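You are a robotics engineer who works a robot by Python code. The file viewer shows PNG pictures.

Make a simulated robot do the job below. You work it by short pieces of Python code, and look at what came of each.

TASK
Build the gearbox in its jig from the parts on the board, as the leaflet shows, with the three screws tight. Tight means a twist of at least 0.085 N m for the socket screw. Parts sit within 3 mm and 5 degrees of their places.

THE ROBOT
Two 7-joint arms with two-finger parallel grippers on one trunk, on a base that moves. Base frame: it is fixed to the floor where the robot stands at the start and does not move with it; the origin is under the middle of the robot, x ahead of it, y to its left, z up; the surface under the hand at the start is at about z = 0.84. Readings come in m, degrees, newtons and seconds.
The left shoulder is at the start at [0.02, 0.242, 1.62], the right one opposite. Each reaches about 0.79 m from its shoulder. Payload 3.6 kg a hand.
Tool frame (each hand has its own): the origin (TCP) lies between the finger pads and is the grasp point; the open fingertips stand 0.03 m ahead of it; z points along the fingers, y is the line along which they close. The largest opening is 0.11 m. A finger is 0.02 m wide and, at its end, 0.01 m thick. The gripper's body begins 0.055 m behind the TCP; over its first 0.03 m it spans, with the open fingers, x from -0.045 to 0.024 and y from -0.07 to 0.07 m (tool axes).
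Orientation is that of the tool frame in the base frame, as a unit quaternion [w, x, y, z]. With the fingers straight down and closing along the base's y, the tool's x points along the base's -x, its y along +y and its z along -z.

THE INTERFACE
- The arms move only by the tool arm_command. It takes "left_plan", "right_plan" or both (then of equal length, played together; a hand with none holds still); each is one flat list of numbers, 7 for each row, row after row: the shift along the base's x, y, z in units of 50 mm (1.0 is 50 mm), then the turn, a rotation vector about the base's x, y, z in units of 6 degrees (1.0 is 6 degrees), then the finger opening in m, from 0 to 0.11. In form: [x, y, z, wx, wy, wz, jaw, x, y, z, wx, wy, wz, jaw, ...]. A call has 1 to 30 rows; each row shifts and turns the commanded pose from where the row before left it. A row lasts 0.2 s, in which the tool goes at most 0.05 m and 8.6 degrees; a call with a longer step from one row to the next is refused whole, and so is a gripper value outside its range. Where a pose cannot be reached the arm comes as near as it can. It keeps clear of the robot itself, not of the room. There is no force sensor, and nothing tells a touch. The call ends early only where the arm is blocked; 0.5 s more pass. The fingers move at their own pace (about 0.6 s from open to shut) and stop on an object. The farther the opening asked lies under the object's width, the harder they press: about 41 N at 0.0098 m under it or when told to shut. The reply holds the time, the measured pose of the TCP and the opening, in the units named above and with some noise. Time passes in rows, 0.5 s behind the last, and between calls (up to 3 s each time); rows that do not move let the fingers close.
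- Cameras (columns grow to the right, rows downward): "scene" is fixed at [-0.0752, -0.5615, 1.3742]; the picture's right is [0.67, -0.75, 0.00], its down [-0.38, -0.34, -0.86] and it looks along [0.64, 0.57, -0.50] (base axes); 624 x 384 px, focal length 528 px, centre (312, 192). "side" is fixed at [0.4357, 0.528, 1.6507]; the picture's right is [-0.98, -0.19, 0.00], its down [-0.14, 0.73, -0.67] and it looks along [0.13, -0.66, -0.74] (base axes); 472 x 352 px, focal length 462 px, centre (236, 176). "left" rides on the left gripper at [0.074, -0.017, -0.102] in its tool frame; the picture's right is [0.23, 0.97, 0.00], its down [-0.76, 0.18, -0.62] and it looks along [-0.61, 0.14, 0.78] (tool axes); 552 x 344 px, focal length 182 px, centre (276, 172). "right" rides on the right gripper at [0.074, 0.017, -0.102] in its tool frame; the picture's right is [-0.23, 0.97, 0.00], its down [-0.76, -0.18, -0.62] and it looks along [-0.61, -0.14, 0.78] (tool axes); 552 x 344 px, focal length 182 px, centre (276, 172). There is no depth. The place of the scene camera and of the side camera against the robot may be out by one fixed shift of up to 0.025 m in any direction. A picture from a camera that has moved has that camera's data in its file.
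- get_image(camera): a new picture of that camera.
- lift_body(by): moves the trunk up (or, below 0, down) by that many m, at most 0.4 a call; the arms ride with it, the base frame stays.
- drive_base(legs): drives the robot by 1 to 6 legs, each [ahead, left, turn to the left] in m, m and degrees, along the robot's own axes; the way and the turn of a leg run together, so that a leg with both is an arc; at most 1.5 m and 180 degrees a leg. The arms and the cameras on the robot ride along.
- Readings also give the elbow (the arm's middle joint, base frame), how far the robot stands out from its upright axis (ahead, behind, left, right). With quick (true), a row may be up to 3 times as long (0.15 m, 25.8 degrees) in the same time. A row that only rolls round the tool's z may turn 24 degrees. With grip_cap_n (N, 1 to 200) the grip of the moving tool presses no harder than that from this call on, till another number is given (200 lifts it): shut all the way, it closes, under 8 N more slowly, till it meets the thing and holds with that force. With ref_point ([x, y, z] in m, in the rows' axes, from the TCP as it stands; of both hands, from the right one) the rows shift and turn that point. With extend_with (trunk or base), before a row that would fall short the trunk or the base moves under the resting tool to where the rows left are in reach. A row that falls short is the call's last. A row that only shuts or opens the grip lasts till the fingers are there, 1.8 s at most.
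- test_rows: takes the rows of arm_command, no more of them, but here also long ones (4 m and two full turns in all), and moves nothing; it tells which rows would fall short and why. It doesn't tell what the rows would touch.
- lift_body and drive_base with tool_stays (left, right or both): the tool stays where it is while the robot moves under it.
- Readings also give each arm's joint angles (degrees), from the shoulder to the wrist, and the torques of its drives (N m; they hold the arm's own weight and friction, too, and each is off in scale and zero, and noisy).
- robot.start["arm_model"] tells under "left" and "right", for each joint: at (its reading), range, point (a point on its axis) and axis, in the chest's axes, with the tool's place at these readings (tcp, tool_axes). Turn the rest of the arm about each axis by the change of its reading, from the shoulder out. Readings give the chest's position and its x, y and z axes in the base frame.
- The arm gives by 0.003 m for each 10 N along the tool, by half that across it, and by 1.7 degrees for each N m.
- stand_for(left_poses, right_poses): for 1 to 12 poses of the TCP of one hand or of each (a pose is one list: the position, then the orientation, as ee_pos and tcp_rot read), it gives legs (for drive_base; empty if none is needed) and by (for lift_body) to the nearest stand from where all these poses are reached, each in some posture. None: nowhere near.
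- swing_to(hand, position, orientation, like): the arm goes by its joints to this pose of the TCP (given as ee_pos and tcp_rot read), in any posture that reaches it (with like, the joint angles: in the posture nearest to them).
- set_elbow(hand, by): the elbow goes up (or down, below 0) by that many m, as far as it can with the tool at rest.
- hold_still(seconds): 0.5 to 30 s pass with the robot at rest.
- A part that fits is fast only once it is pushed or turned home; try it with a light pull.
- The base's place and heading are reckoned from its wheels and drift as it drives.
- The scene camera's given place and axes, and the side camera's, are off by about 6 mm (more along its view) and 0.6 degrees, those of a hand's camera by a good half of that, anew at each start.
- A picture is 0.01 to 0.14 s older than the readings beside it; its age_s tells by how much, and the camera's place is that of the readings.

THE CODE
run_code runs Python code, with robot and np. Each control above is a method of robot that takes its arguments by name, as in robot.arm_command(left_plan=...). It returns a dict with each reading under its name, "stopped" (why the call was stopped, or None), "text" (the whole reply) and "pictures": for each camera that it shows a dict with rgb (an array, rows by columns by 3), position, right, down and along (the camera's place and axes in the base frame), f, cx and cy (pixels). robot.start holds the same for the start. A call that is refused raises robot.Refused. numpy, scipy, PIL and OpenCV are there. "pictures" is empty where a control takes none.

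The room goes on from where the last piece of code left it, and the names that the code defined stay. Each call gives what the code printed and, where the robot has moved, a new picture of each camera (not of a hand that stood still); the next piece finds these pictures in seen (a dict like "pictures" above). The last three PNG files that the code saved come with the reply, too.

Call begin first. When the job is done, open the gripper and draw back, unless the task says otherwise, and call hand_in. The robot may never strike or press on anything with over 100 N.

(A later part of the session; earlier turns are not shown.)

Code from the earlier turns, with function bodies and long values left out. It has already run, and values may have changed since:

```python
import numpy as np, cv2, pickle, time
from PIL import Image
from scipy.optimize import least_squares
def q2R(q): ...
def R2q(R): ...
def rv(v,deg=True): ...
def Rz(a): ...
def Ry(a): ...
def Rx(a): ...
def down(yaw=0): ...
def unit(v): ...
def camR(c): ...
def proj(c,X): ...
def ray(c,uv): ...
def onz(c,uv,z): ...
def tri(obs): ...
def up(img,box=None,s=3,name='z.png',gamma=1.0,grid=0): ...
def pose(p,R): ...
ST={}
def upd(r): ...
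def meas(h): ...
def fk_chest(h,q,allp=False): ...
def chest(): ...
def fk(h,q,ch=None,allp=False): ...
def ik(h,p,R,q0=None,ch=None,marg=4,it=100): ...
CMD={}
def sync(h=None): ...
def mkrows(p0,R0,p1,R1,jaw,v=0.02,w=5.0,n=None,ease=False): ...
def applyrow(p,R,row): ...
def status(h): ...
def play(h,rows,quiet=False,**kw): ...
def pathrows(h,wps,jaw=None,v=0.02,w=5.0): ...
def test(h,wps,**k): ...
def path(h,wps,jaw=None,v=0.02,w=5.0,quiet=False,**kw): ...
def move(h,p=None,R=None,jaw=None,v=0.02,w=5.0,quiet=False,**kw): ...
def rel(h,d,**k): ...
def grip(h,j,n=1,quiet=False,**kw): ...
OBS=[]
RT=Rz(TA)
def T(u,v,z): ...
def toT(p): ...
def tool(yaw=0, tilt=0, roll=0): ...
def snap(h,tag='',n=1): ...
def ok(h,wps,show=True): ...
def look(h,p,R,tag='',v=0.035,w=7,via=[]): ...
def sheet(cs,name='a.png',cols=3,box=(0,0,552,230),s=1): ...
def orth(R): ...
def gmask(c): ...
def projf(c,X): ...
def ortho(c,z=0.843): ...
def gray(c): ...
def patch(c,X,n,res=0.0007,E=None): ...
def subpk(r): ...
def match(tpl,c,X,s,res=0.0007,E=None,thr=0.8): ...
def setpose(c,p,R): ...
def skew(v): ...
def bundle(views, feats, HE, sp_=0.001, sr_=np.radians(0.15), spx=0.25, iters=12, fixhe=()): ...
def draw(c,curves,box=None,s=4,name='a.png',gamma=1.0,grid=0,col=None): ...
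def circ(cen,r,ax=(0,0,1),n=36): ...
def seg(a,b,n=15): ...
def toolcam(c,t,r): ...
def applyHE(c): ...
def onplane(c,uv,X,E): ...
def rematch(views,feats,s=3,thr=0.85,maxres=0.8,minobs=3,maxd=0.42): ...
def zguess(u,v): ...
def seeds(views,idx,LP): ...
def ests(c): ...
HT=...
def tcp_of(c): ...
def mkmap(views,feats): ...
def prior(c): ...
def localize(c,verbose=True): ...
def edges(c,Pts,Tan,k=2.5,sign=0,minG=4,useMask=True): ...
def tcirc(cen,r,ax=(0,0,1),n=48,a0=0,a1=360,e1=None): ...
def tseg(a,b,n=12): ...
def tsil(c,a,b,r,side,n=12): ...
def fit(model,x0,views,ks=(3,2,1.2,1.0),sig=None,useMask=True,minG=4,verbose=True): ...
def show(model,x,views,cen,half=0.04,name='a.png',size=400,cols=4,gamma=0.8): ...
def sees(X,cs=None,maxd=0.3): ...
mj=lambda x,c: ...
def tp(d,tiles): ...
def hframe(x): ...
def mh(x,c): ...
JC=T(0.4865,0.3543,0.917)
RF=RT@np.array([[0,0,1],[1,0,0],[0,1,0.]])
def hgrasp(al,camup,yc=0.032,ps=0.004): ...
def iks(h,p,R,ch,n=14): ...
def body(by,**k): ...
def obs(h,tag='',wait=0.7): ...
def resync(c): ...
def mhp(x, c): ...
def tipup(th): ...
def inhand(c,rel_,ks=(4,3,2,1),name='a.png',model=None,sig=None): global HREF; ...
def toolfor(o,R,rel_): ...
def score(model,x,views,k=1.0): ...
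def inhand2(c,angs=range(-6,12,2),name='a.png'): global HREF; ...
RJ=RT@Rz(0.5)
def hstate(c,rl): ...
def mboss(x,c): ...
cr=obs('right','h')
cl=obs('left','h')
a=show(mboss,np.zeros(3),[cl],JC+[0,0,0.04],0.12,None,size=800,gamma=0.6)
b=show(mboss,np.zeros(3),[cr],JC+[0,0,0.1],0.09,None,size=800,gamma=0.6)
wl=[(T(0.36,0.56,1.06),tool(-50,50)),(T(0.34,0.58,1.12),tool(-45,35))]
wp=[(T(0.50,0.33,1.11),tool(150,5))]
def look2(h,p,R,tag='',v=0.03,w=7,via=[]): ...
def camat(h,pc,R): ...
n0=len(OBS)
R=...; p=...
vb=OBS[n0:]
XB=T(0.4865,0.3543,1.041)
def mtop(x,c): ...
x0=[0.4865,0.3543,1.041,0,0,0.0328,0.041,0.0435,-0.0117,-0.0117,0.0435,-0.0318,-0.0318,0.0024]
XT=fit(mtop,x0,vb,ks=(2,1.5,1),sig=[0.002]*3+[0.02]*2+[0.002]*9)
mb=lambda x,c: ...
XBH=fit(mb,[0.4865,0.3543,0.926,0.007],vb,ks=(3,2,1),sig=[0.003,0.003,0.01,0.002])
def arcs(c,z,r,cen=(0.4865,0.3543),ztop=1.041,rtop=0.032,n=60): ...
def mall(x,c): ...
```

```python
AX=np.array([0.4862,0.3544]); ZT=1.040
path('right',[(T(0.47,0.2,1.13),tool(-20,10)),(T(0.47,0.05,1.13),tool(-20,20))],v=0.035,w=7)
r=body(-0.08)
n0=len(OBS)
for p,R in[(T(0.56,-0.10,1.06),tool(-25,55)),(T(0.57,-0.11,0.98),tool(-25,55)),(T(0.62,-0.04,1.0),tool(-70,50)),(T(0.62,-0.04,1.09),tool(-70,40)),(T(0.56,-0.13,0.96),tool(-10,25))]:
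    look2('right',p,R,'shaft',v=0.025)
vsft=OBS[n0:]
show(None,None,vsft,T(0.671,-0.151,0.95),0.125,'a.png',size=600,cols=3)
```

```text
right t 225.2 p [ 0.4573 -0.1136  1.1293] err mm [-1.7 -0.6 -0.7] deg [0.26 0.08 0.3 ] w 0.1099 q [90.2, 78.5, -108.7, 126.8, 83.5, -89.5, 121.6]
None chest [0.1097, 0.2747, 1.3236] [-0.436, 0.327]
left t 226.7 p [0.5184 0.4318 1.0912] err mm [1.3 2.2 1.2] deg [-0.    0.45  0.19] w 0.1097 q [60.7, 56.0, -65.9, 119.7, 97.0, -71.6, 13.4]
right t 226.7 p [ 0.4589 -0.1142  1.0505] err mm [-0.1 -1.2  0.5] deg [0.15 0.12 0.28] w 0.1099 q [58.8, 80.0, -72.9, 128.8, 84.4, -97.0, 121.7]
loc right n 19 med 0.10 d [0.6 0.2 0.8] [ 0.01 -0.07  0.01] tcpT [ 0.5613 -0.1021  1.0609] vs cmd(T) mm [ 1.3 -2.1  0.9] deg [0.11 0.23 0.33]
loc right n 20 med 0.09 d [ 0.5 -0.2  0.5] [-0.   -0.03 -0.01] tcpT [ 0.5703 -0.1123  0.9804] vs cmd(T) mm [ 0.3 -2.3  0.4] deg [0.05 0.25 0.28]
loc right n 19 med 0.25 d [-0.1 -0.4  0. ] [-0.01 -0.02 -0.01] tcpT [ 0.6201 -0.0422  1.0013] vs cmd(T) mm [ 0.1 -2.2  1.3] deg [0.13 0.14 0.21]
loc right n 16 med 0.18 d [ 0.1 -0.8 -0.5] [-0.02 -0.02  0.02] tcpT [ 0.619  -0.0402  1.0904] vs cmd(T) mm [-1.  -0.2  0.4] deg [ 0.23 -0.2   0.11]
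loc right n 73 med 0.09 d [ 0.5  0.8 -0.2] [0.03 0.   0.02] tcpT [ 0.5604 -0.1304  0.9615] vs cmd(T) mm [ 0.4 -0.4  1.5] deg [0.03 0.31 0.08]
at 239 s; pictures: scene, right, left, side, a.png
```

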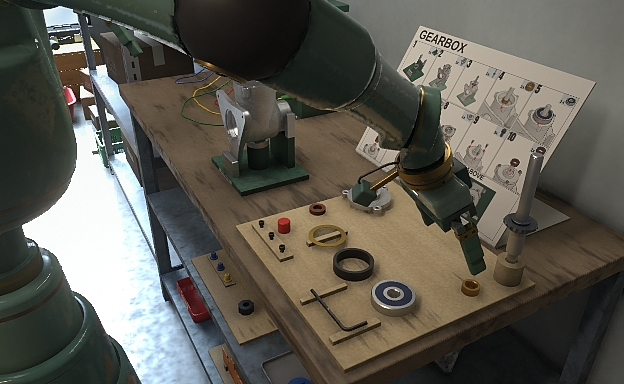

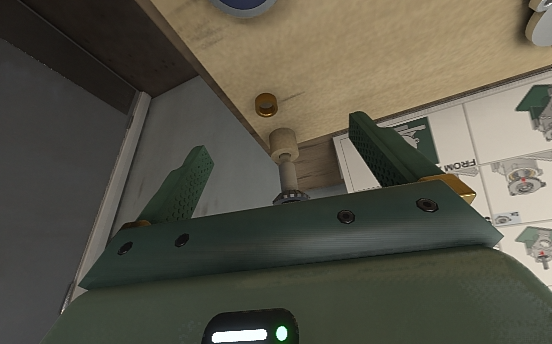

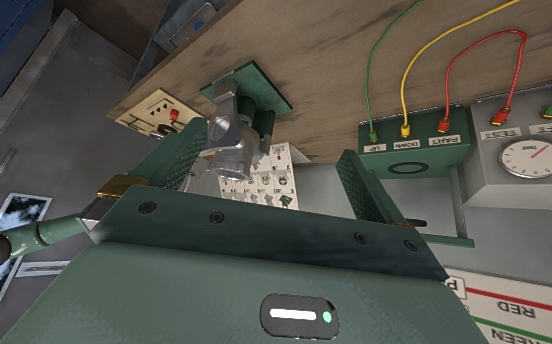

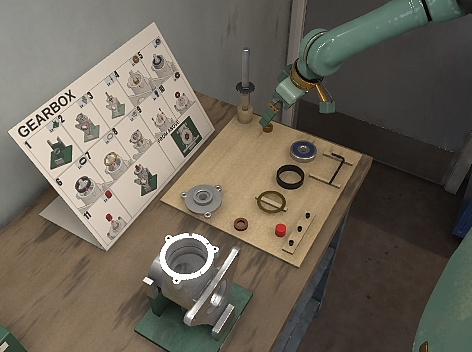

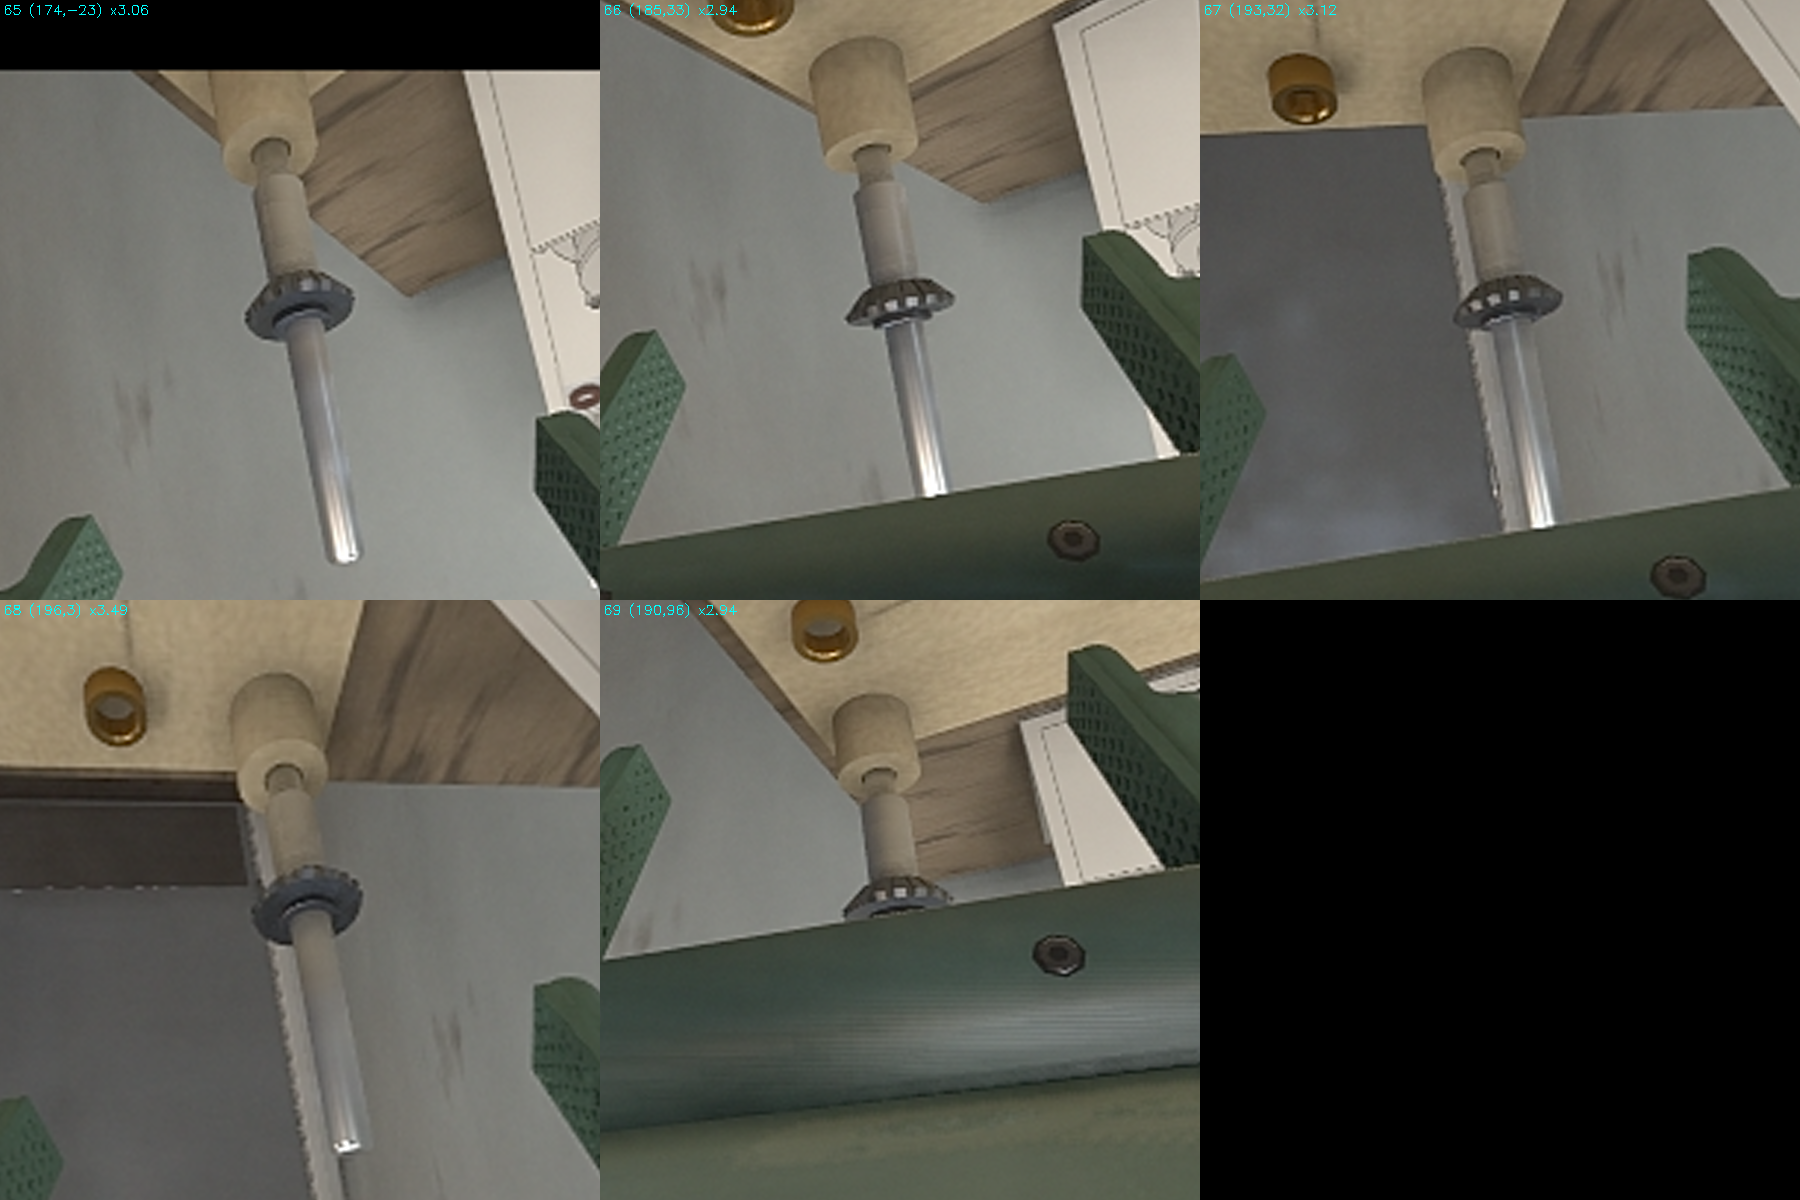

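```python
tiles={65:(174,-23,3.06,0,0),66:(185,33,2.94,600,0),67:(193,32,3.12,1200,0),68:(196,3,3.49,0,600),69:(190,96,2.94,600,600)}
top=tp({65:(346,558),68:(349,1146)},tiles)
hol=tp({65:(270,153),66:(873,156),67:(1480,162),68:(283,776),69:(879,778)},tiles)
gear=tp({65:(300,309),68:(307,910),66:(901,311),67:(1509,308)},tiles)
sh=tp({65:(279,191),66:(879,192),67:(1488,195),68:(290,808),69:(886,803)},tiles)
spc=tp({67:(1305,103),68:(117,720),69:(825,638)},tiles)
def mshaft(x,c):
    b=T(x[0],x[1],0.851); ax=unit(T(x[2],x[3],1)); H=lambda z:b+ax*z; out=[]
    for s in(-1,1): out+=[tsil(c,H(0.112),H(0.195),x[4],s,24),tsil(c,H(0.052),H(0.085),x[5],s,12),tsil(c,H(0.039),H(0.043),x[6],s,4)]
    out+=[tcirc(H(x[7]),x[8],ax,30),tcirc(H(x[9]),x[4]-0.001,ax,12)]
    return out
x0=[hol[0],hol[1],(top[0]-hol[0])/(top[2]-hol[2]),(top[1]-hol[1])/(top[2]-hol[2]),0.008,0.0105,0.007,gear[2]-0.851,0.0225,top[2]-0.851]
XS=fit(mshaft,x0,vsft,ks=(2,1.5,1),sig=[0.002,0.002,0.02,0.02]+[0.001]*6,minG=3)
show(mshaft,XS,vsft,T(0.671,-0.151,0.95),0.125,'a.png',size=600,cols=3)
```

```text
[ 0.6728 -0.1527  1.0584] [ 0.1 -0.4 -0.   0.4]
[ 0.6739 -0.1529  0.887 ] [ 0.6  0.6 -0.1 -0.6 -0.4 -0.8 -0.1  1.1  0.2 -0.1]
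[ 0.6745 -0.1534  0.9524] [ 0.3  1.1  0.3 -0.2 -0.1 -0.7 -0.7  0.1]
[ 0.6744 -0.1526  0.9021] [ 0.3  0.3  0.5 -0.6 -0.5 -0.6 -0.2  0.  -0.6  0.9]
[ 0.6048 -0.1486  0.8624] [-0.1  0.2  0.  -0.3 -0.1  0.1]
fit [ 0.6745 -0.1537  0.0008 -0.0028  0.0084  0.0109  0.0073  0.1005  0.0238  0.2089] sd [0.0001 0.0001 0.0011 0.0011 0.     0.0001 0.0001 0.0001 0.0001 0.0001] n 429 med 0.20
at 239 s; pictures: a.png
```

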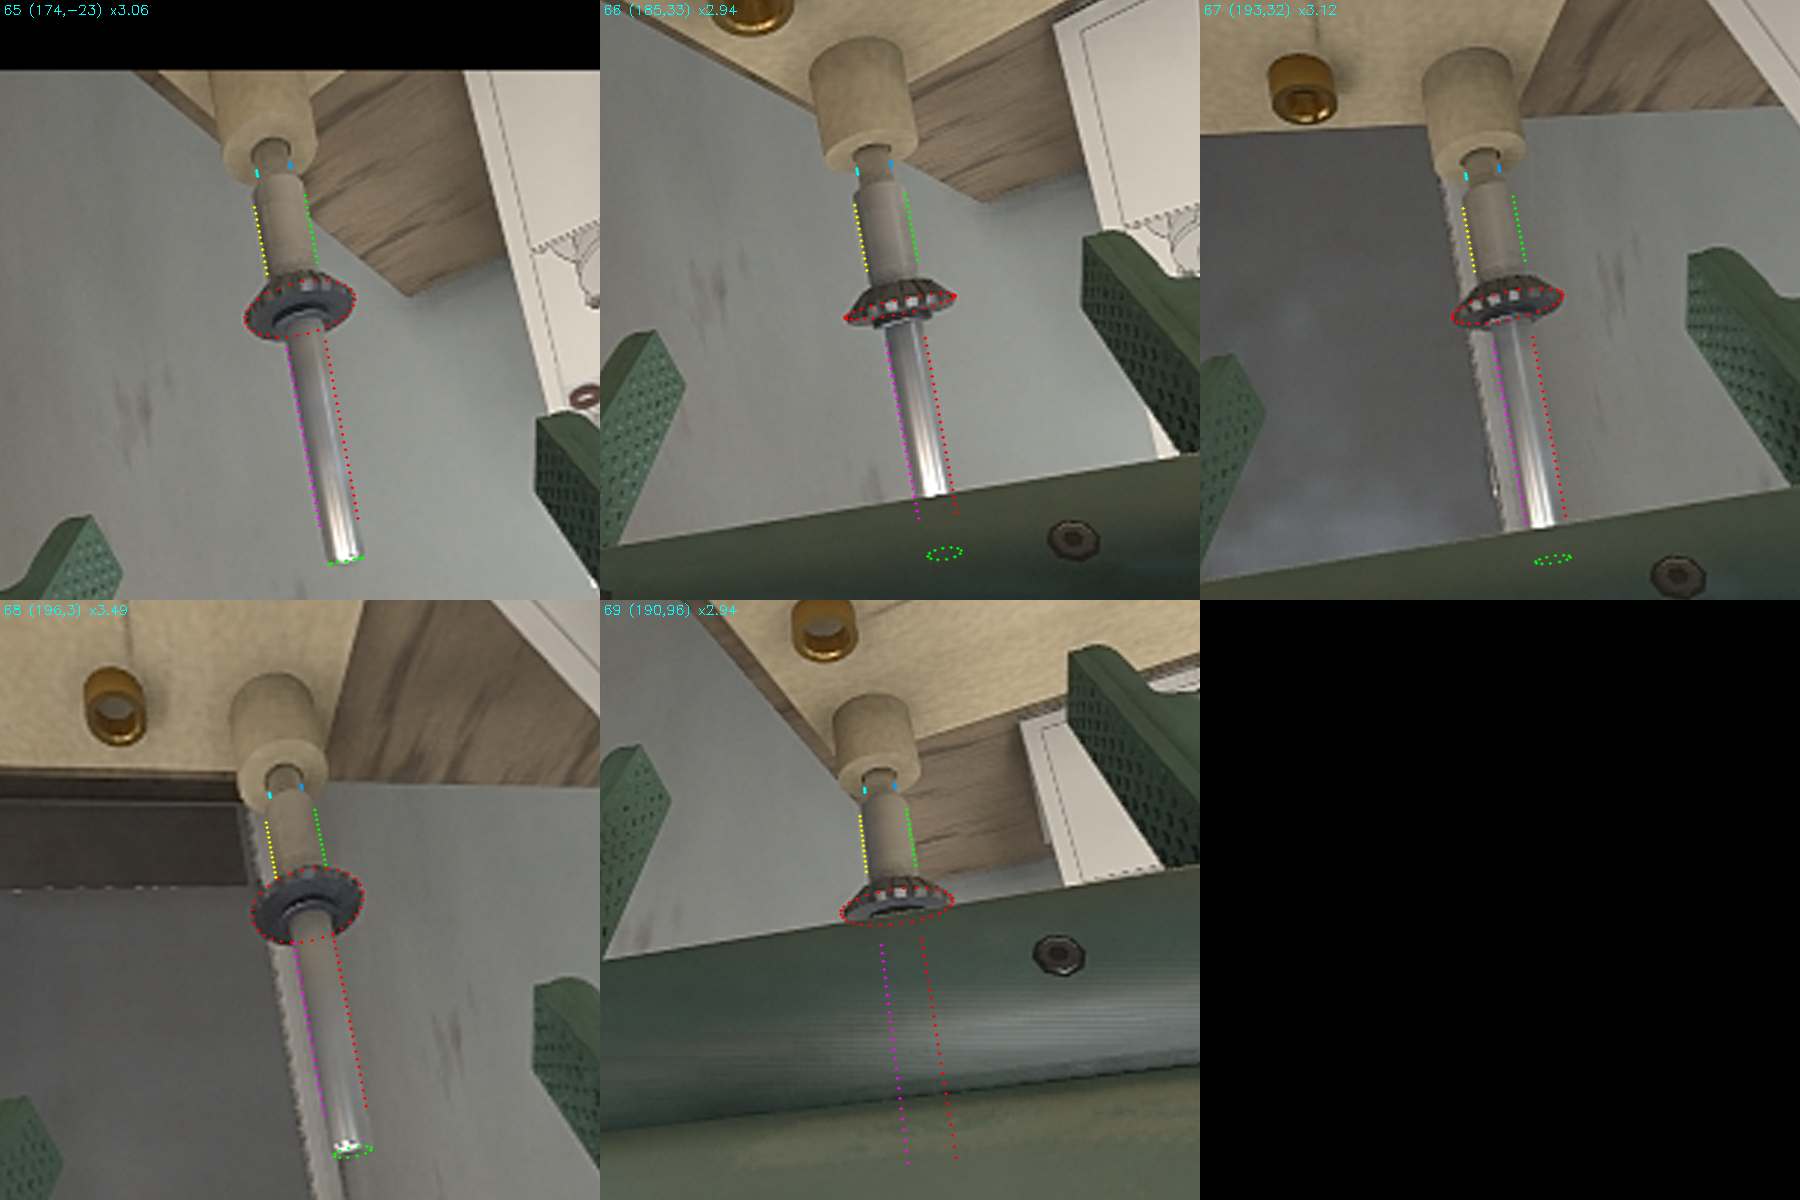

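```python
def nearhalf(c,cen,r,ax=(0,0,1),n=20,far=False,w=75):
    d=c['position']-cen; d=d-unit(ax)*(d@unit(ax)); return tcirc(cen,r,ax,n,(180 if far else 0)-w,(180 if far else 0)+w,e1=unit(d))
def mring(x,c):
    cen=T(x[0],x[1],x[2]); bot=T(x[0],x[1],x[5])
    out=[tcirc(cen,x[3],n=40)]
    if x[4]>0.002: out.append(tcirc(cen,x[4],n=32))
    if x[2]-x[5]>0.004: out.append(nearhalf(c,bot,x[3]))
    return out
PARTS={'spacer':[0.6048,-0.1486,0.863,0.012,0.009,0.851],'bearing':[0.487,-0.126,0.866,0.032,0.009,0.851],'ring':[0.483,-0.026,0.866,0.032,0.027,0.851],'shim':[0.486,0.066,0.858,0.032,0.025,0.857],'seal':[0.512,0.155,0.857,0.015,0.009,0.851],'cap':[0.431,0.13,0.869,0.0115,0,0.851]}
pre=[c for c in OBS[:37]+OBS[65:70]]
ims=[]
for k,x in PARTS.items():
    X=T(*x[:3]); vs_=sorted(sees(X,pre,0.3),key=lambda c:np.linalg.norm(c['position']-X))[:8]
    x=fit(mring,x,vs_,ks=(5,4,3,2,1),sig=[0.005,0.005,0.004,0.002,0.002 if x[4] else 1e-6,0.0003]); PARTS[k]=x
    ims.append(show(mring,x,vs_[:6],T(*x[:3]),x[3]*1.6,None,size=280,cols=6))
Image.fromarray(np.vstack([np.pad(i,((0,0),(0,1680-i.shape[1]),(0,0))) for i in ims])).save('a.png')
```

```text
fit [ 0.6046 -0.1488  0.8626  0.0128  0.0128  0.8508] sd [0.0001 0.0001 0.0001 0.     0.     0.0001] n 249 med 0.15
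fit [ 0.4891 -0.1275  0.8615  0.0321  0.004   0.8513] sd [0.0001 0.0001 0.0001 0.0001 0.0001 0.0002] n 267 med 0.51
fit [ 0.4803 -0.024   0.8678  0.0315  0.0315  0.8518] sd [0.     0.     0.0001 0.     0.     0.0001] n 688 med 0.08
fit [0.4835 0.0619 0.8599 0.0316 0.0238 0.857 ] sd [0.     0.     0.0001 0.     0.     0.0003] n 534 med 0.09
fit [0.5114 0.1459 0.8598 0.0149 0.0149 0.8523] sd [0.     0.     0.     0.     0.     0.0001] n 534 med 0.09
fit [0.4315 0.1202 0.8701 0.0108 0.     0.8511] sd [0.     0.     0.0001 0.     0.     0.0001] n 402 med 0.09
at 239 s; pictures: a.png
```

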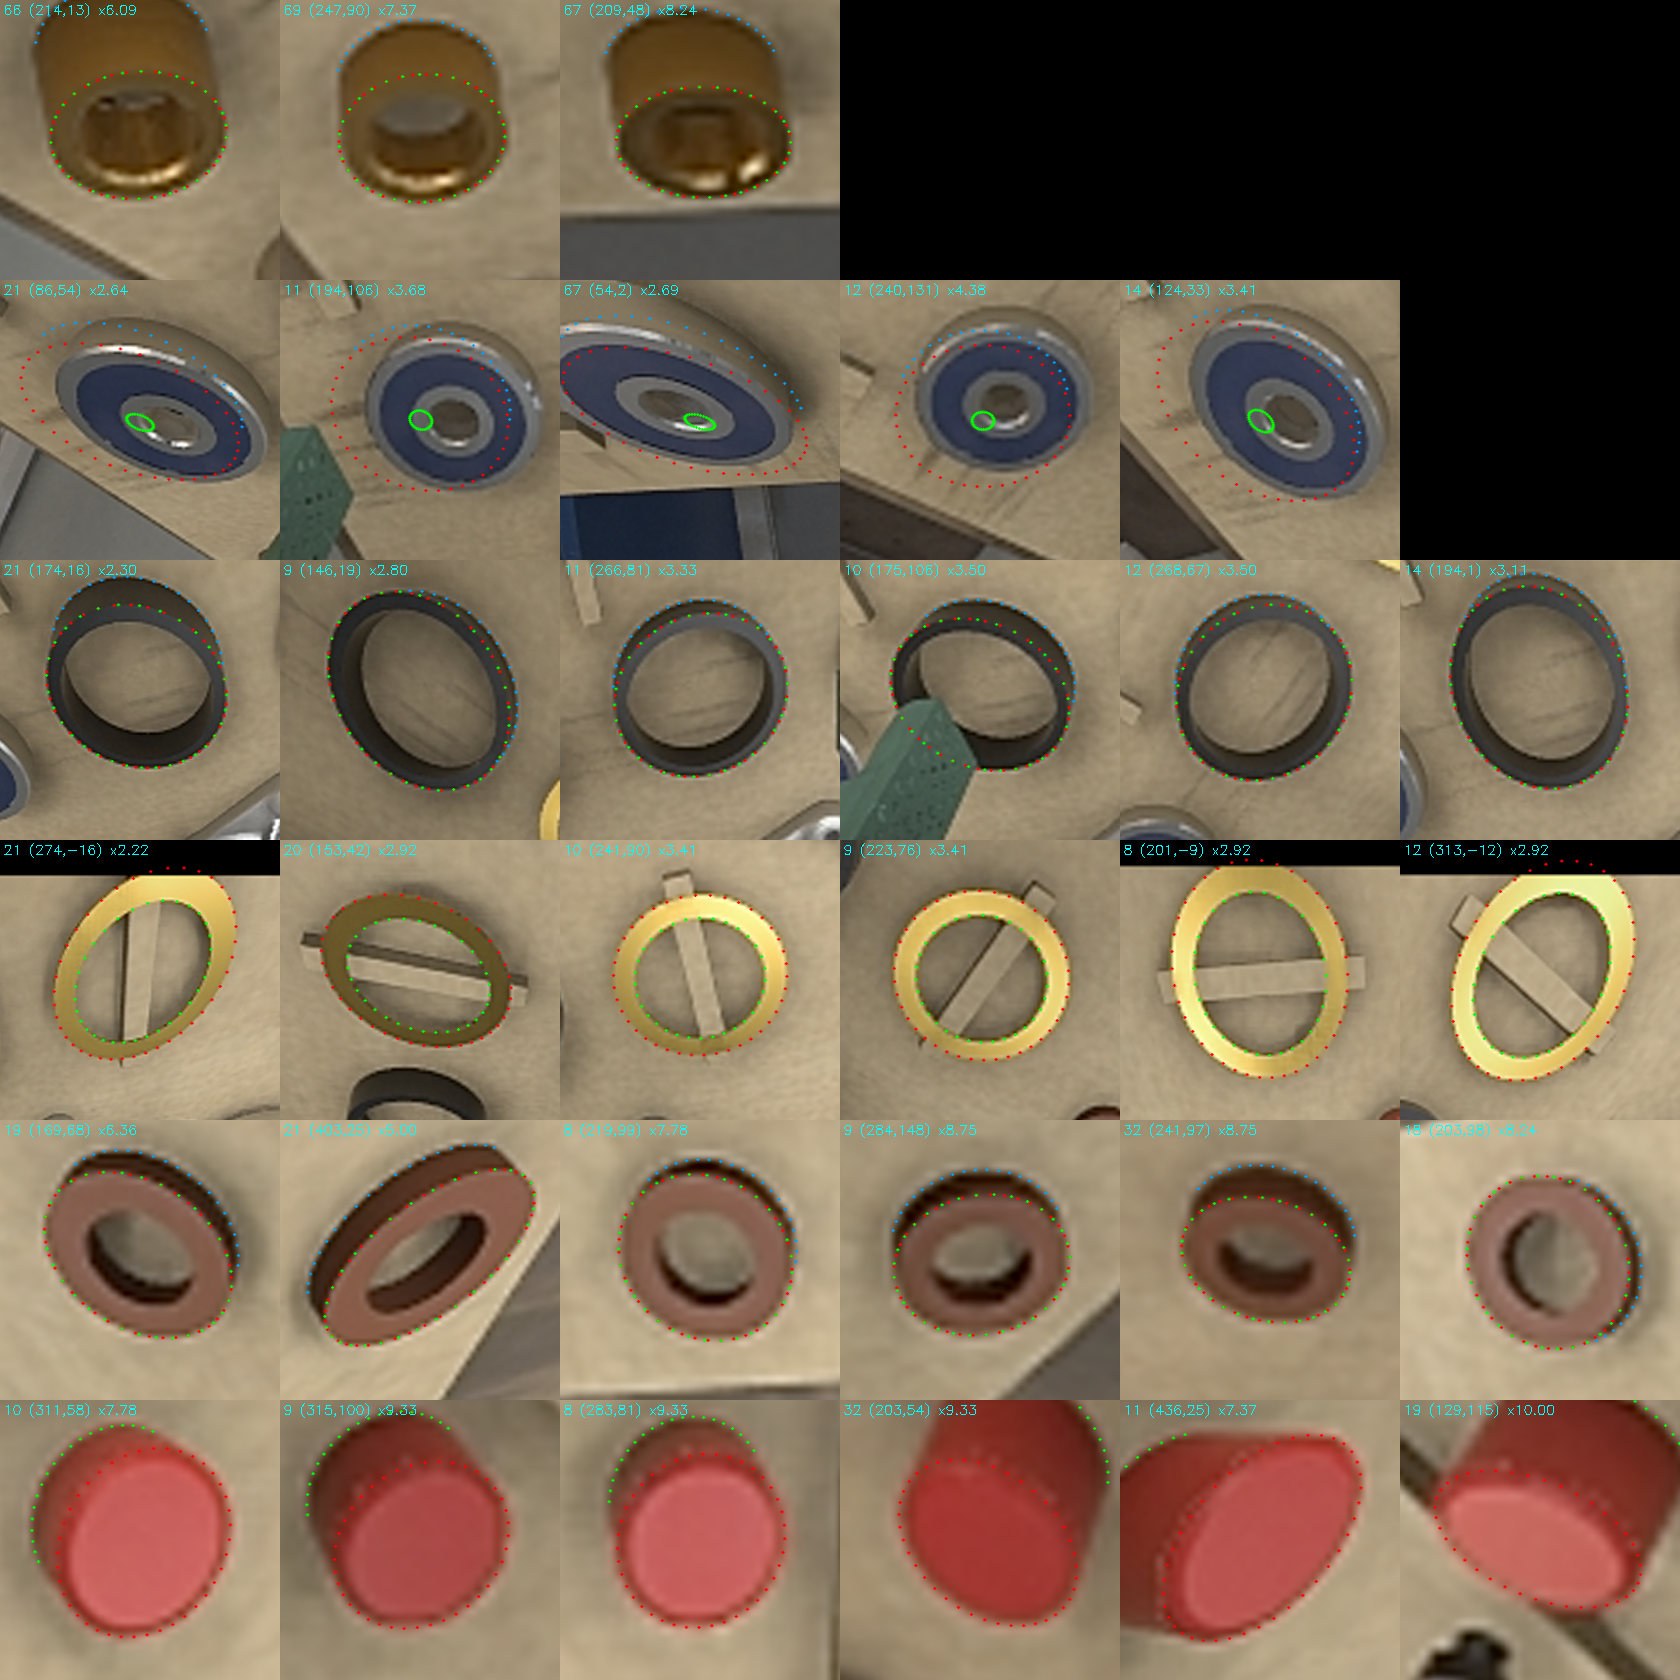

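```python
resync(OBS[-1])
Rs=tool(-20,20); Ps=T(0.6745,-0.1540,1.040)
wp=[(T(0.56,-0.11,1.06),Rs),(T(0.635,-0.14,1.06),Rs),(Ps,Rs)]
print(ok('right',wp+[(Ps+[0,0,0.07],Rs)]))
path('right',wp[:2],jaw=0.06,v=0.02)
c=obs('right','s'); resync(c)
move('right',Ps,Rs,v=0.008)
c=obs('right','s')
print(ST['right_joint angles'])
show(mshaft,XS,[c],T(0.671,-0.151,0.98),0.125,'a.png',size=900)
```

```text
True
right t 241.4 p [ 0.5479 -0.3477  1.0602] err mm [-1.5  0.1  0.2] deg [0.28 0.07 0.19] w 0.0596 q [51.7, 76.6, -53.1, 76.3, 93.0, -81.1, 63.1]
loc right n 30 med 0.09 d [0.3 0.1 0. ] [-0.01 -0.01  0.  ] tcpT [ 0.6341 -0.14    1.0602] vs cmd(T) mm [-0.9  0.   0.2] deg [ 0.2  -0.04  0.19]
right t 243.7 p [ 0.5808 -0.3759  1.0394] err mm [-1.  -1.5 -0.6] deg [ 0.19 -0.16  0.17] w 0.0596 q [56.0, 66.5, -51.8, 57.8, 89.7, -80.1, 51.9]
loc right n 9 med 0.06 d [0.2 0.4 0.4] [ 0.02 -0.03  0.02] tcpT [ 0.6744 -0.1544  1.0396] vs cmd(T) mm [-0.1 -0.4 -0.4] deg [ 0.22 -0.06  0.21]
[55.9, 66.5, -51.8, 57.9, 89.7, -80.1, 52.0]
at 244 s; pictures: scene, right, side, a.png
```

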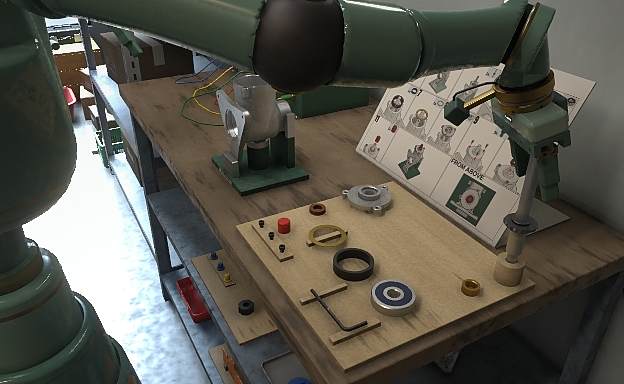

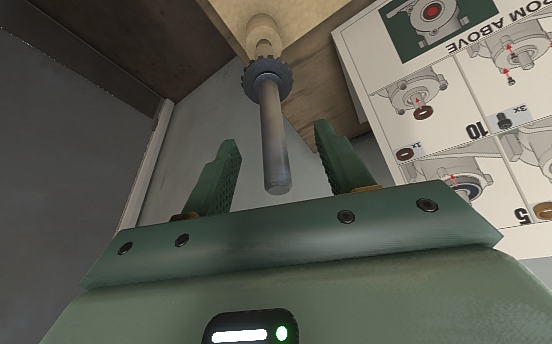

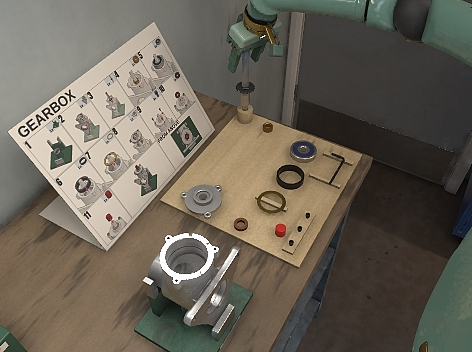

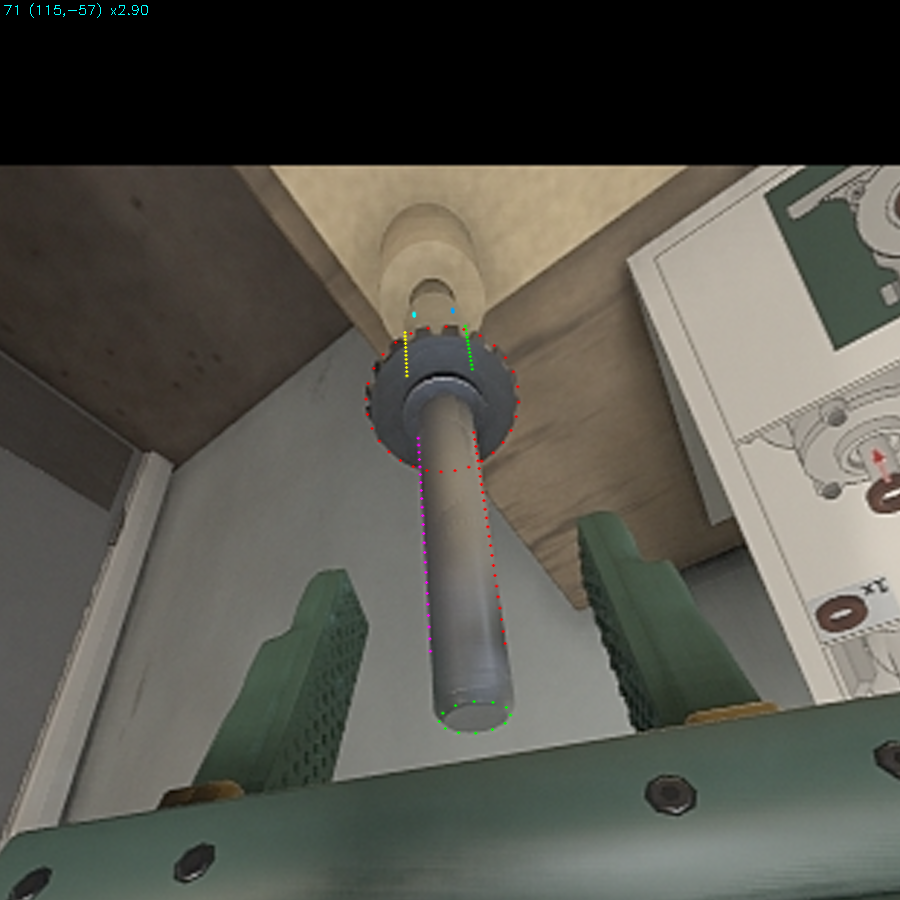

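```python
grip('right',0.024); grip('right',0.0,3)
cg=obs('right','sg')
rel('right',[0,0,0.045],v=0.005); rel('right',[0,0,0.04],v=0.015)
c=obs('right','s'); print(ST['right_joint torques'])
def shaftcurves(c,b,ax,parts='all'):
    H=lambda z:b+ax*z; out=[]
    for s in(-1,1): out+=[tsil(c,H(0.112),H(0.16),0.0084,s,16),tsil(c,H(0.05),H(0.085),0.0109,s,12),tsil(c,H(0.003),H(0.042),0.007,s,14)]
    out+=[tcirc(H(0.1005),0.0238,ax,30),nearhalf(c,H(0.0008),0.0066,ax,8)]
    return out
def mheld(x,c):
    b=SREF[0]+RT@x[:3]; tpp=SREF[0]+SREF[1]*0.19+RT@np.r_[x[3:5],x[2]]
    return shaftcurves(c,b,unit(tpp-b))
p,R=cg['tcp']; SREL=(R.T@(T(0.6745,-0.1537,0.851)-p),R.T@np.array([0,0,1.]))
def setS(c):
    global SREF
    p,R=c['tcp']; SREF=(p+R@SREL[0],R@SREL[1])
setS(c); x=fit(mheld,np.zeros(5),[c],ks=(2,1.5,1),sig=[0.002,0.002,0.001,0.001,0.001],useMask=False)
show(mheld,x,[c],SREF[0]+[0,0,0.11],0.11,'a.png',size=900)
```

```text
right t 245.0 p [ 0.5804 -0.3759  1.0393] err mm [-1.4 -1.5 -0.7] deg [ 0.28 -0.09 -0.2 ] w 0.0233 q [55.9, 66.6, -51.8, 58.1, 89.6, -80.2, 52.7]
right t 246.0 p [ 0.5808 -0.376   1.0394] err mm [-1.  -1.6 -0.6] deg [ 0.17 -0.05 -0.22] w 0.0168 q [56.1, 66.4, -51.8, 57.8, 89.6, -80.4, 52.6]
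loc right n 9 med 0.06 d [-0.1  0.6 -0. ] [0.02 0.   0.03] tcpT [ 0.6743 -0.1549  1.0397] vs cmd(T) mm [-0.2 -0.9 -0.3] deg [ 0.21  0.05 -0.29]
right t 248.8 p [ 0.583  -0.3753  1.0829] err mm [ 1.2 -0.9 -2.1] deg [ 0.07 -0.01 -0.23] w 0.0168 q [62.4, 69.0, -54.6, 61.2, 93.0, -86.8, 55.9]
right t 249.8 p [ 0.5826 -0.3748  1.1237] err mm [ 0.8 -0.4 -1.3] deg [-0.04  0.03 -0.25] w 0.0168 q [66.8, 69.6, -53.3, 62.3, 95.0, -94.2, 58.1]
loc right n 13 med 0.06 d [0.3 0.6 0.5] [ 0.03 -0.04  0.03] tcpT [ 0.6757 -0.1536  1.1226] vs cmd(T) mm [ 1.2  0.4 -2.4] deg [ 0.05 -0.04 -0.26]
[13.29, 7.31, 7.64, 2.19, -0.35, 0.29, -0.01]
fit [-0.0007 -0.0001  0.0009 -0.0008 -0.0008] sd [0.0002 0.0001 0.0004 0.0003 0.0001] n 97 med 0.19
at 251 s; pictures: scene, right, side, a.png
```

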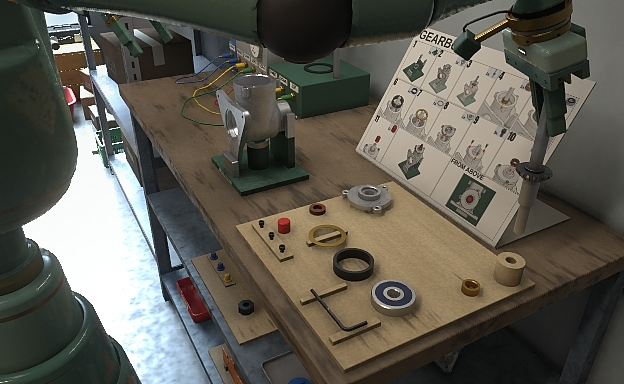

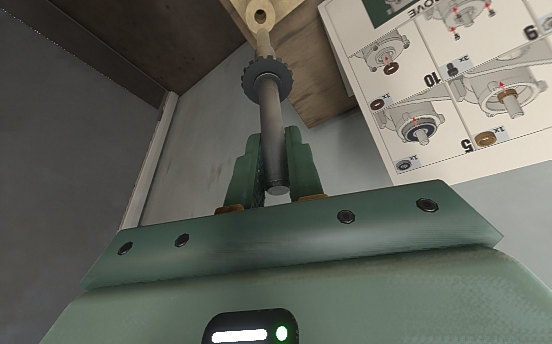

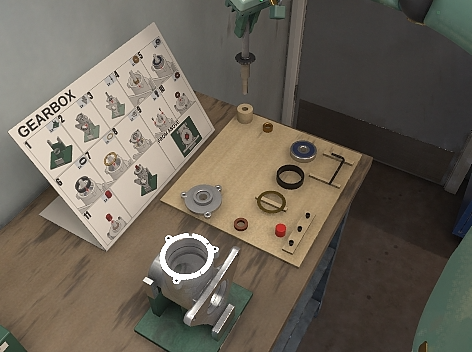

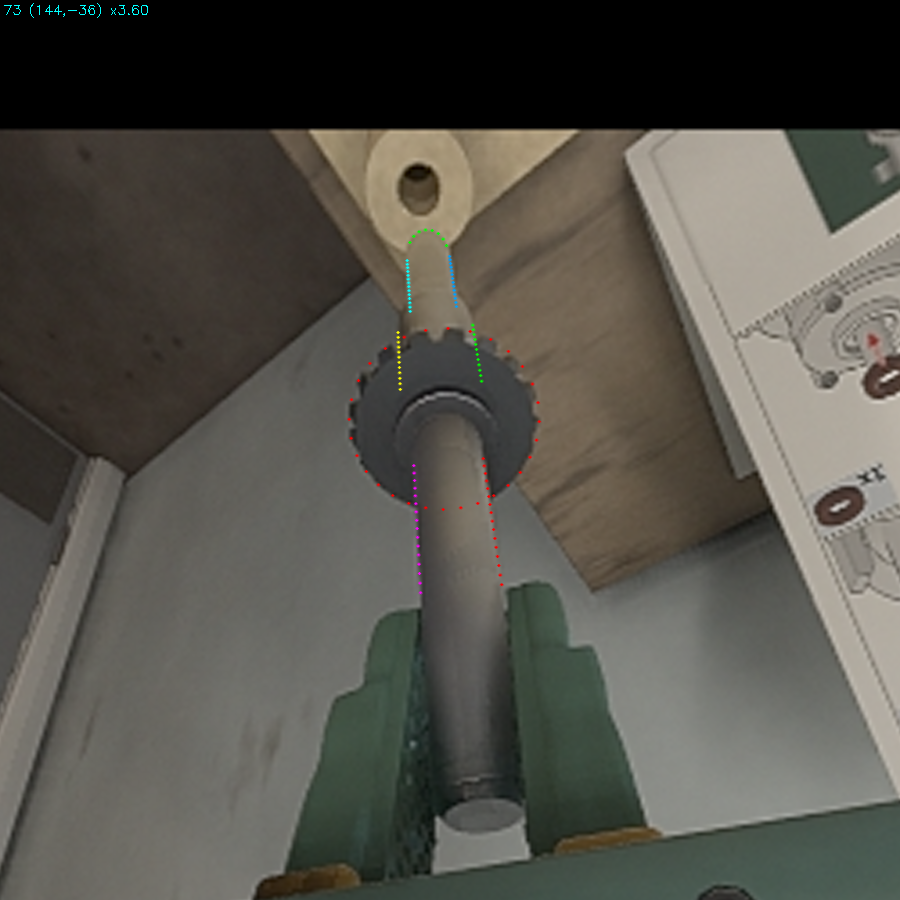

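```python
resync(c); SREL=(c['tcp'][1].T@(SREF[0]+RT@x[:3]-c['tcp'][0]),c['tcp'][1].T@unit(SREF[1]*0.19+RT@np.r_[x[3:5]-x[:2],0]))
move('right',T(0.58,-0.05,1.13),tool(0,20),v=0.02,w=4)
r=body(0.13)
Rins=tool(35,20)
wp=[(T(0.52,0.15,1.26),tool(20,20)),(T(AX[0],AX[1],1.25),Rins)]
print(ok('right',wp+[(T(AX[0],AX[1],1.07),Rins)]))
def leftview(az,dist,z,tilt):
    # left TCP at distance dist from the housing axis, looking along heading az
    d=np.array([np.cos(np.radians(az)),np.sin(np.radians(az))]); p=AX-d*dist
    return T(p[0],p[1],z),tool(az,tilt)
wl=[leftview(-55,0.09,1.14,62)]
print(ok('left',wl))
path('right',wp,v=0.02,w=4); path('left',wl,v=0.025,w=5)
cr=obs('right','s'); cl=obs('left','s'); setS(cr)
a=show(mheld,np.zeros(5),[cr,cl],T(AX[0],AX[1],1.08),0.1,'a.png',size=850)
```

```text
right t 252.5 p [ 0.5267 -0.2435  1.1325] err mm [-1.6  0.9  2.5] deg [-0.43  0.19 -0.06] w 0.0168 q [57.9, 85.1, -54.2, 102.8, 101.5, -90.1, 64.6]
None chest [0.0961, 0.2739, 1.4542] [-0.566, 0.197]
left t 254.6 p [0.5186 0.4315 1.2183] err mm [ 1.5  1.9 -1.7] deg [0.4  0.19 0.21] w 0.1097 q [58.4, 54.1, -65.3, 116.4, 97.6, -72.6, 11.7]
right t 254.6 p [ 0.5285 -0.245   1.2599] err mm [ 0.2 -0.6 -0.1] deg [ 0.07 -0.12  0.15] w 0.0168 q [44.9, 80.3, -40.7, 99.0, 100.2, -93.8, 64.0]
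True
True
right t 259.6 p [0.5781 0.1684 1.2514] err mm [0.3 0.7 1.4] deg [ 0.02 -0.1   0.07] w 0.0168 q [65.4, 28.0, -61.4, 103.7, 95.8, -119.4, 88.6]
left t 261.7 p [0.5563 0.257  1.1401] err mm [1.9 2.4 0.1] deg [0.33 0.1  0.14] w 0.1097 q [42.3, 26.0, -61.5, 89.7, 93.8, -43.0, -29.4]
loc right n 1 med 0.00 d [0. 0. 0.] [0. 0. 0.] tcpT [0.4865 0.3553 1.2513] vs cmd(T) mm [0.3 0.9 1.3] deg [ 0.08 -0.07 -0.02]
loc left n 1 med 0.00 d [0. 0. 0.] [0. 0. 0.] tcpT [0.436  0.4296 1.1404] vs cmd(T) mm [1.4 1.4 0.4] deg [0.25 0.27 0.01]
at 263 s; pictures: scene, right, left, side, a.png
```

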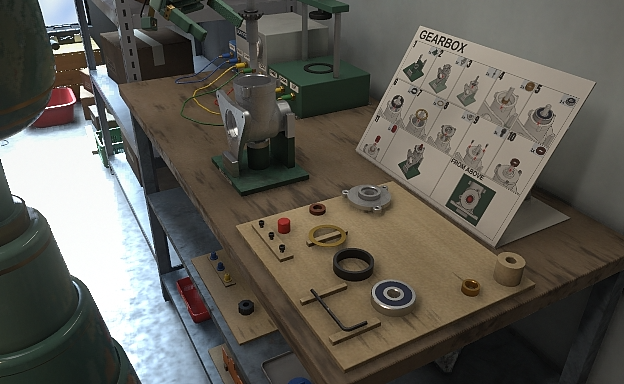

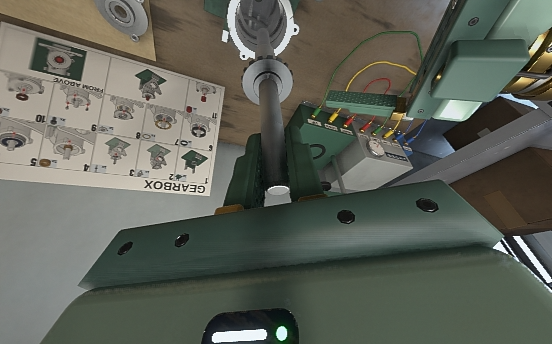

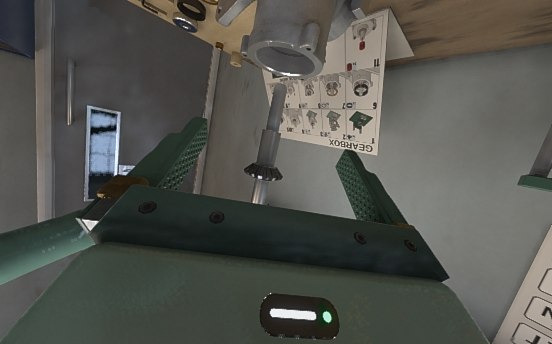

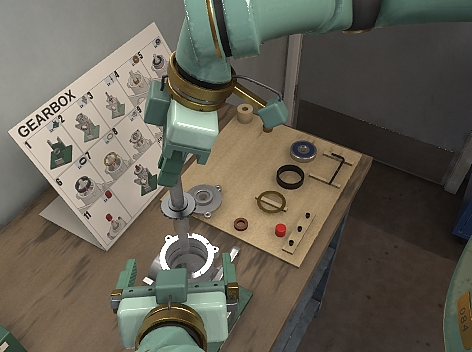

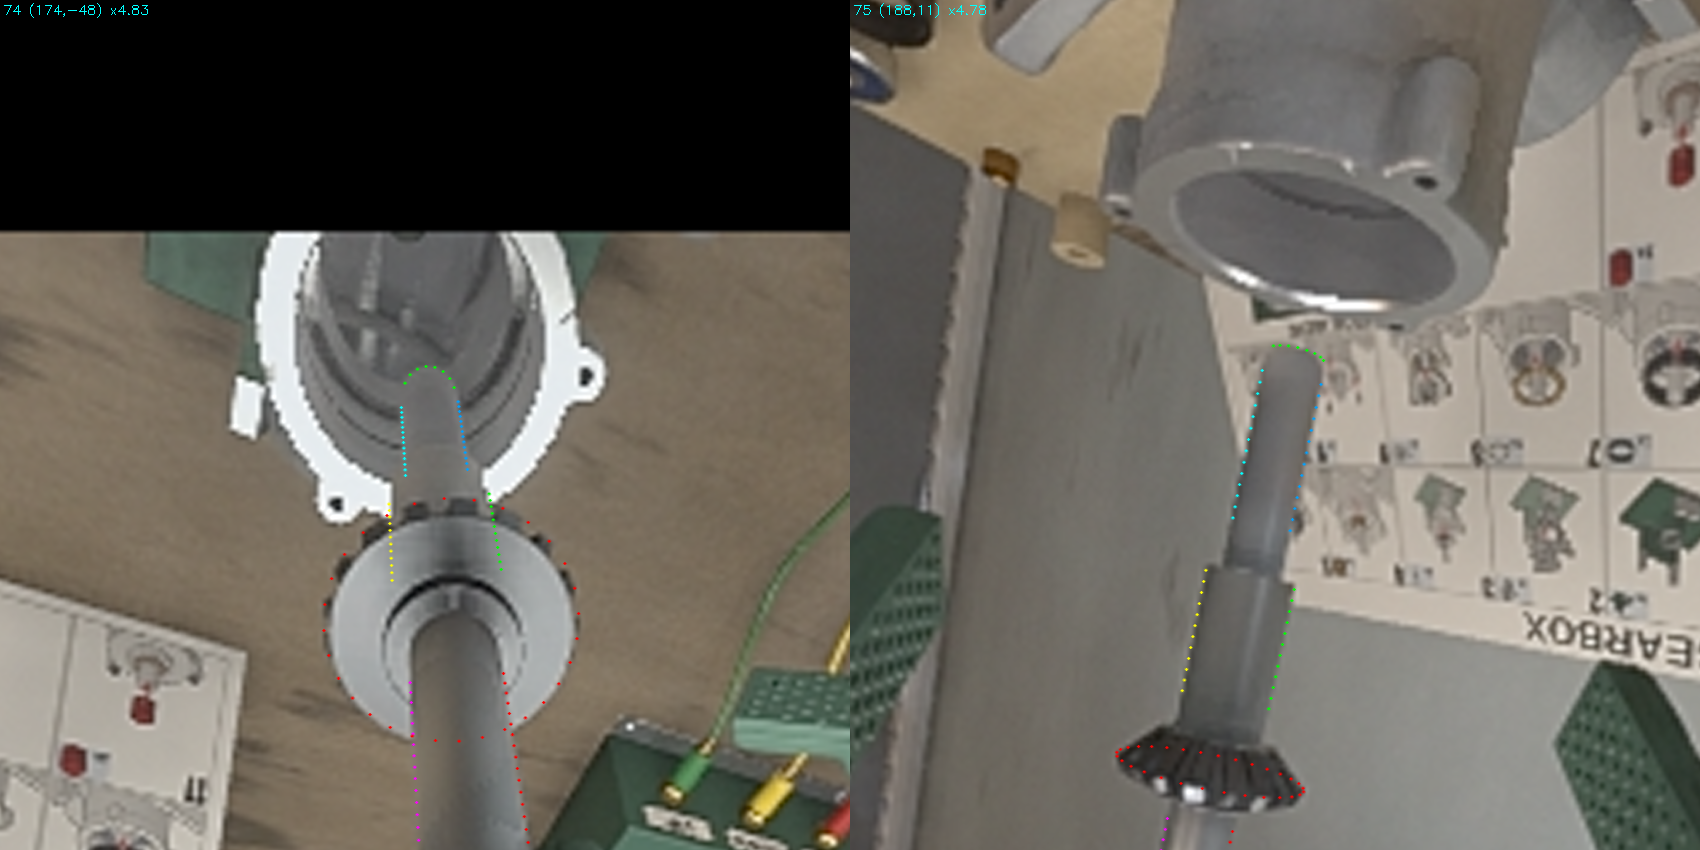

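```python
HOLES=[T(XT[0]+XT[7+2*k],XT[1]+XT[8+2*k],ZT) for k in range(3)]
CT=T(AX[0],AX[1],ZT)
def rimcurves(c):
    d=c['position']-CT; el=np.degrees(np.arctan2(d[2],np.hypot(d[0],d[1]))); out=[]
    if el>8: out+=[tcirc(CT,0.033,n=72),tcirc(CT,0.0411,n=72)]
    if el>25: out+=[tcirc(h,0.0021,n=12) for h in HOLES]
    if el<45:
        for s in(-1,1): out+=[tsil(c,CT-[0,0,0.014],CT-[0,0,0.002],0.041,s,8),tsil(c,CT-[0,0,0.05],CT-[0,0,0.02],0.0394,s,12)]
    return out
def refine(c,curves=rimcurves,sp=0.0006,sr=0.0012,ks=(2,1.2,1),verbose=True):
    if 'pl' not in c: c['pl']=(c['position'].copy(),camR(c))
    p0,R0=c['pl']; x=np.zeros(6)
    if c.get('nloc',0)>30: sp,sr=0.0003,0.0006
    for k in ks:
        setpose(c,p0+x[:3],rv(x[3:],False)@R0); cvs=curves(c); ob=[edges(c,cv[0],cv[1],k,useMask=False) for cv in cvs]
        def raw(x):
            setpose(c,p0+x[:3],rv(x[3:],False)@R0); return np.concatenate([(((proj(c,cv[0])-o[0])*o[1]).sum(1))[o[2]] for cv,o in zip(cvs,ob)])
        def fn(x):
            e=raw(x)/(0.3*k); return np.r_[0.7*np.sign(e)*np.sqrt(np.log1p(e**2)),x[:3]/sp,x[3:]/sr]
        x=least_squares(fn,x,x_scale=[1e-3]*6).x
    e=raw(x); c['tcp']=tcp_of(c)
    if verbose: print('refine',c['cam'],(toT(x[:3])*1000).round(2),np.degrees(x[3:]).round(2),'n',len(e),'med %.2f'%np.median(np.abs(e)),'tcp',toT(c['tcp'][0]),'vs cmd',(toT(c['tcp'][0]-c['cmd'][0])*1000).round(1))
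def shaftcurves(c,b,ax):
    H=lambda z:b+ax*z; out=[]; low=c['cam']=='left'
    for s in(-1,1):
        out+=[tsil(c,H(0.112),H(0.15),0.0084,s,16)]
        if b[2]>1.0: out+=[tsil(c,H(max(0.003,1.045-b[2]) if low else 0.003),H(0.042),0.007,s,14)]
        if low and b[2]>0.97: out+=[tsil(c,H(max(0.05,1.045-b[2])),H(0.085),0.0109,s,12)]
    if not low: out+=[tcirc(H(0.1025),0.0218,ax,30)]
    if b[2]>1.04: out+=[nearhalf(c,H(0.0008),0.0066,ax,8)]
    return out
def shaftfit(cr,cl):
    refine(cr); refine(cl); setS(cr)
    x=fit(mheld,np.zeros(5),[cr,cl],ks=(2,1.5,1),sig=[0.001,0.001,0.001,0.0007,0.0007],useMask=False)
    b=SREF[0]+RT@x[:3]; tpp=SREF[0]+SREF[1]*0.19+RT@np.r_[x[3:5],x[2]]
    print('bottom off',((toT(b)[:2]-AX)*1000).round(2),'z',b[2].round(4),'top off',((toT(tpp)[:2]-AX)*1000).round(2))
    show(lambda x,c:mheld(x,c)+rimcurves(c),x,[cr,cl],T(AX[0],AX[1],1.07),0.09,'a.png',size=850)
    return b,unit(tpp-b)
b,ax=shaftfit(cr,cl)
```

```text
refine right [-0.08  0.    0.01] [0.   0.01 0.  ] n 117 med 0.22 tcp [0.4864 0.3554 1.2513] vs cmd [0.2 1.  1.3]
refine left [ 0.35  0.14 -0.89] [0.06 0.01 0.02] n 161 med 0.13 tcp [0.4364 0.4297 1.1394] vs cmd [ 1.8  1.6 -0.6]
fit [ 0.0003  0.0004 -0.0012  0.0004  0.0002] sd [0.0001 0.0001 0.0001 0.0001 0.0001] n 164 med 0.20
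bottom off [0.14 1.5 ] z 1.0622 top off [-0.14  0.9 ]
at 263 s; pictures: a.png
```

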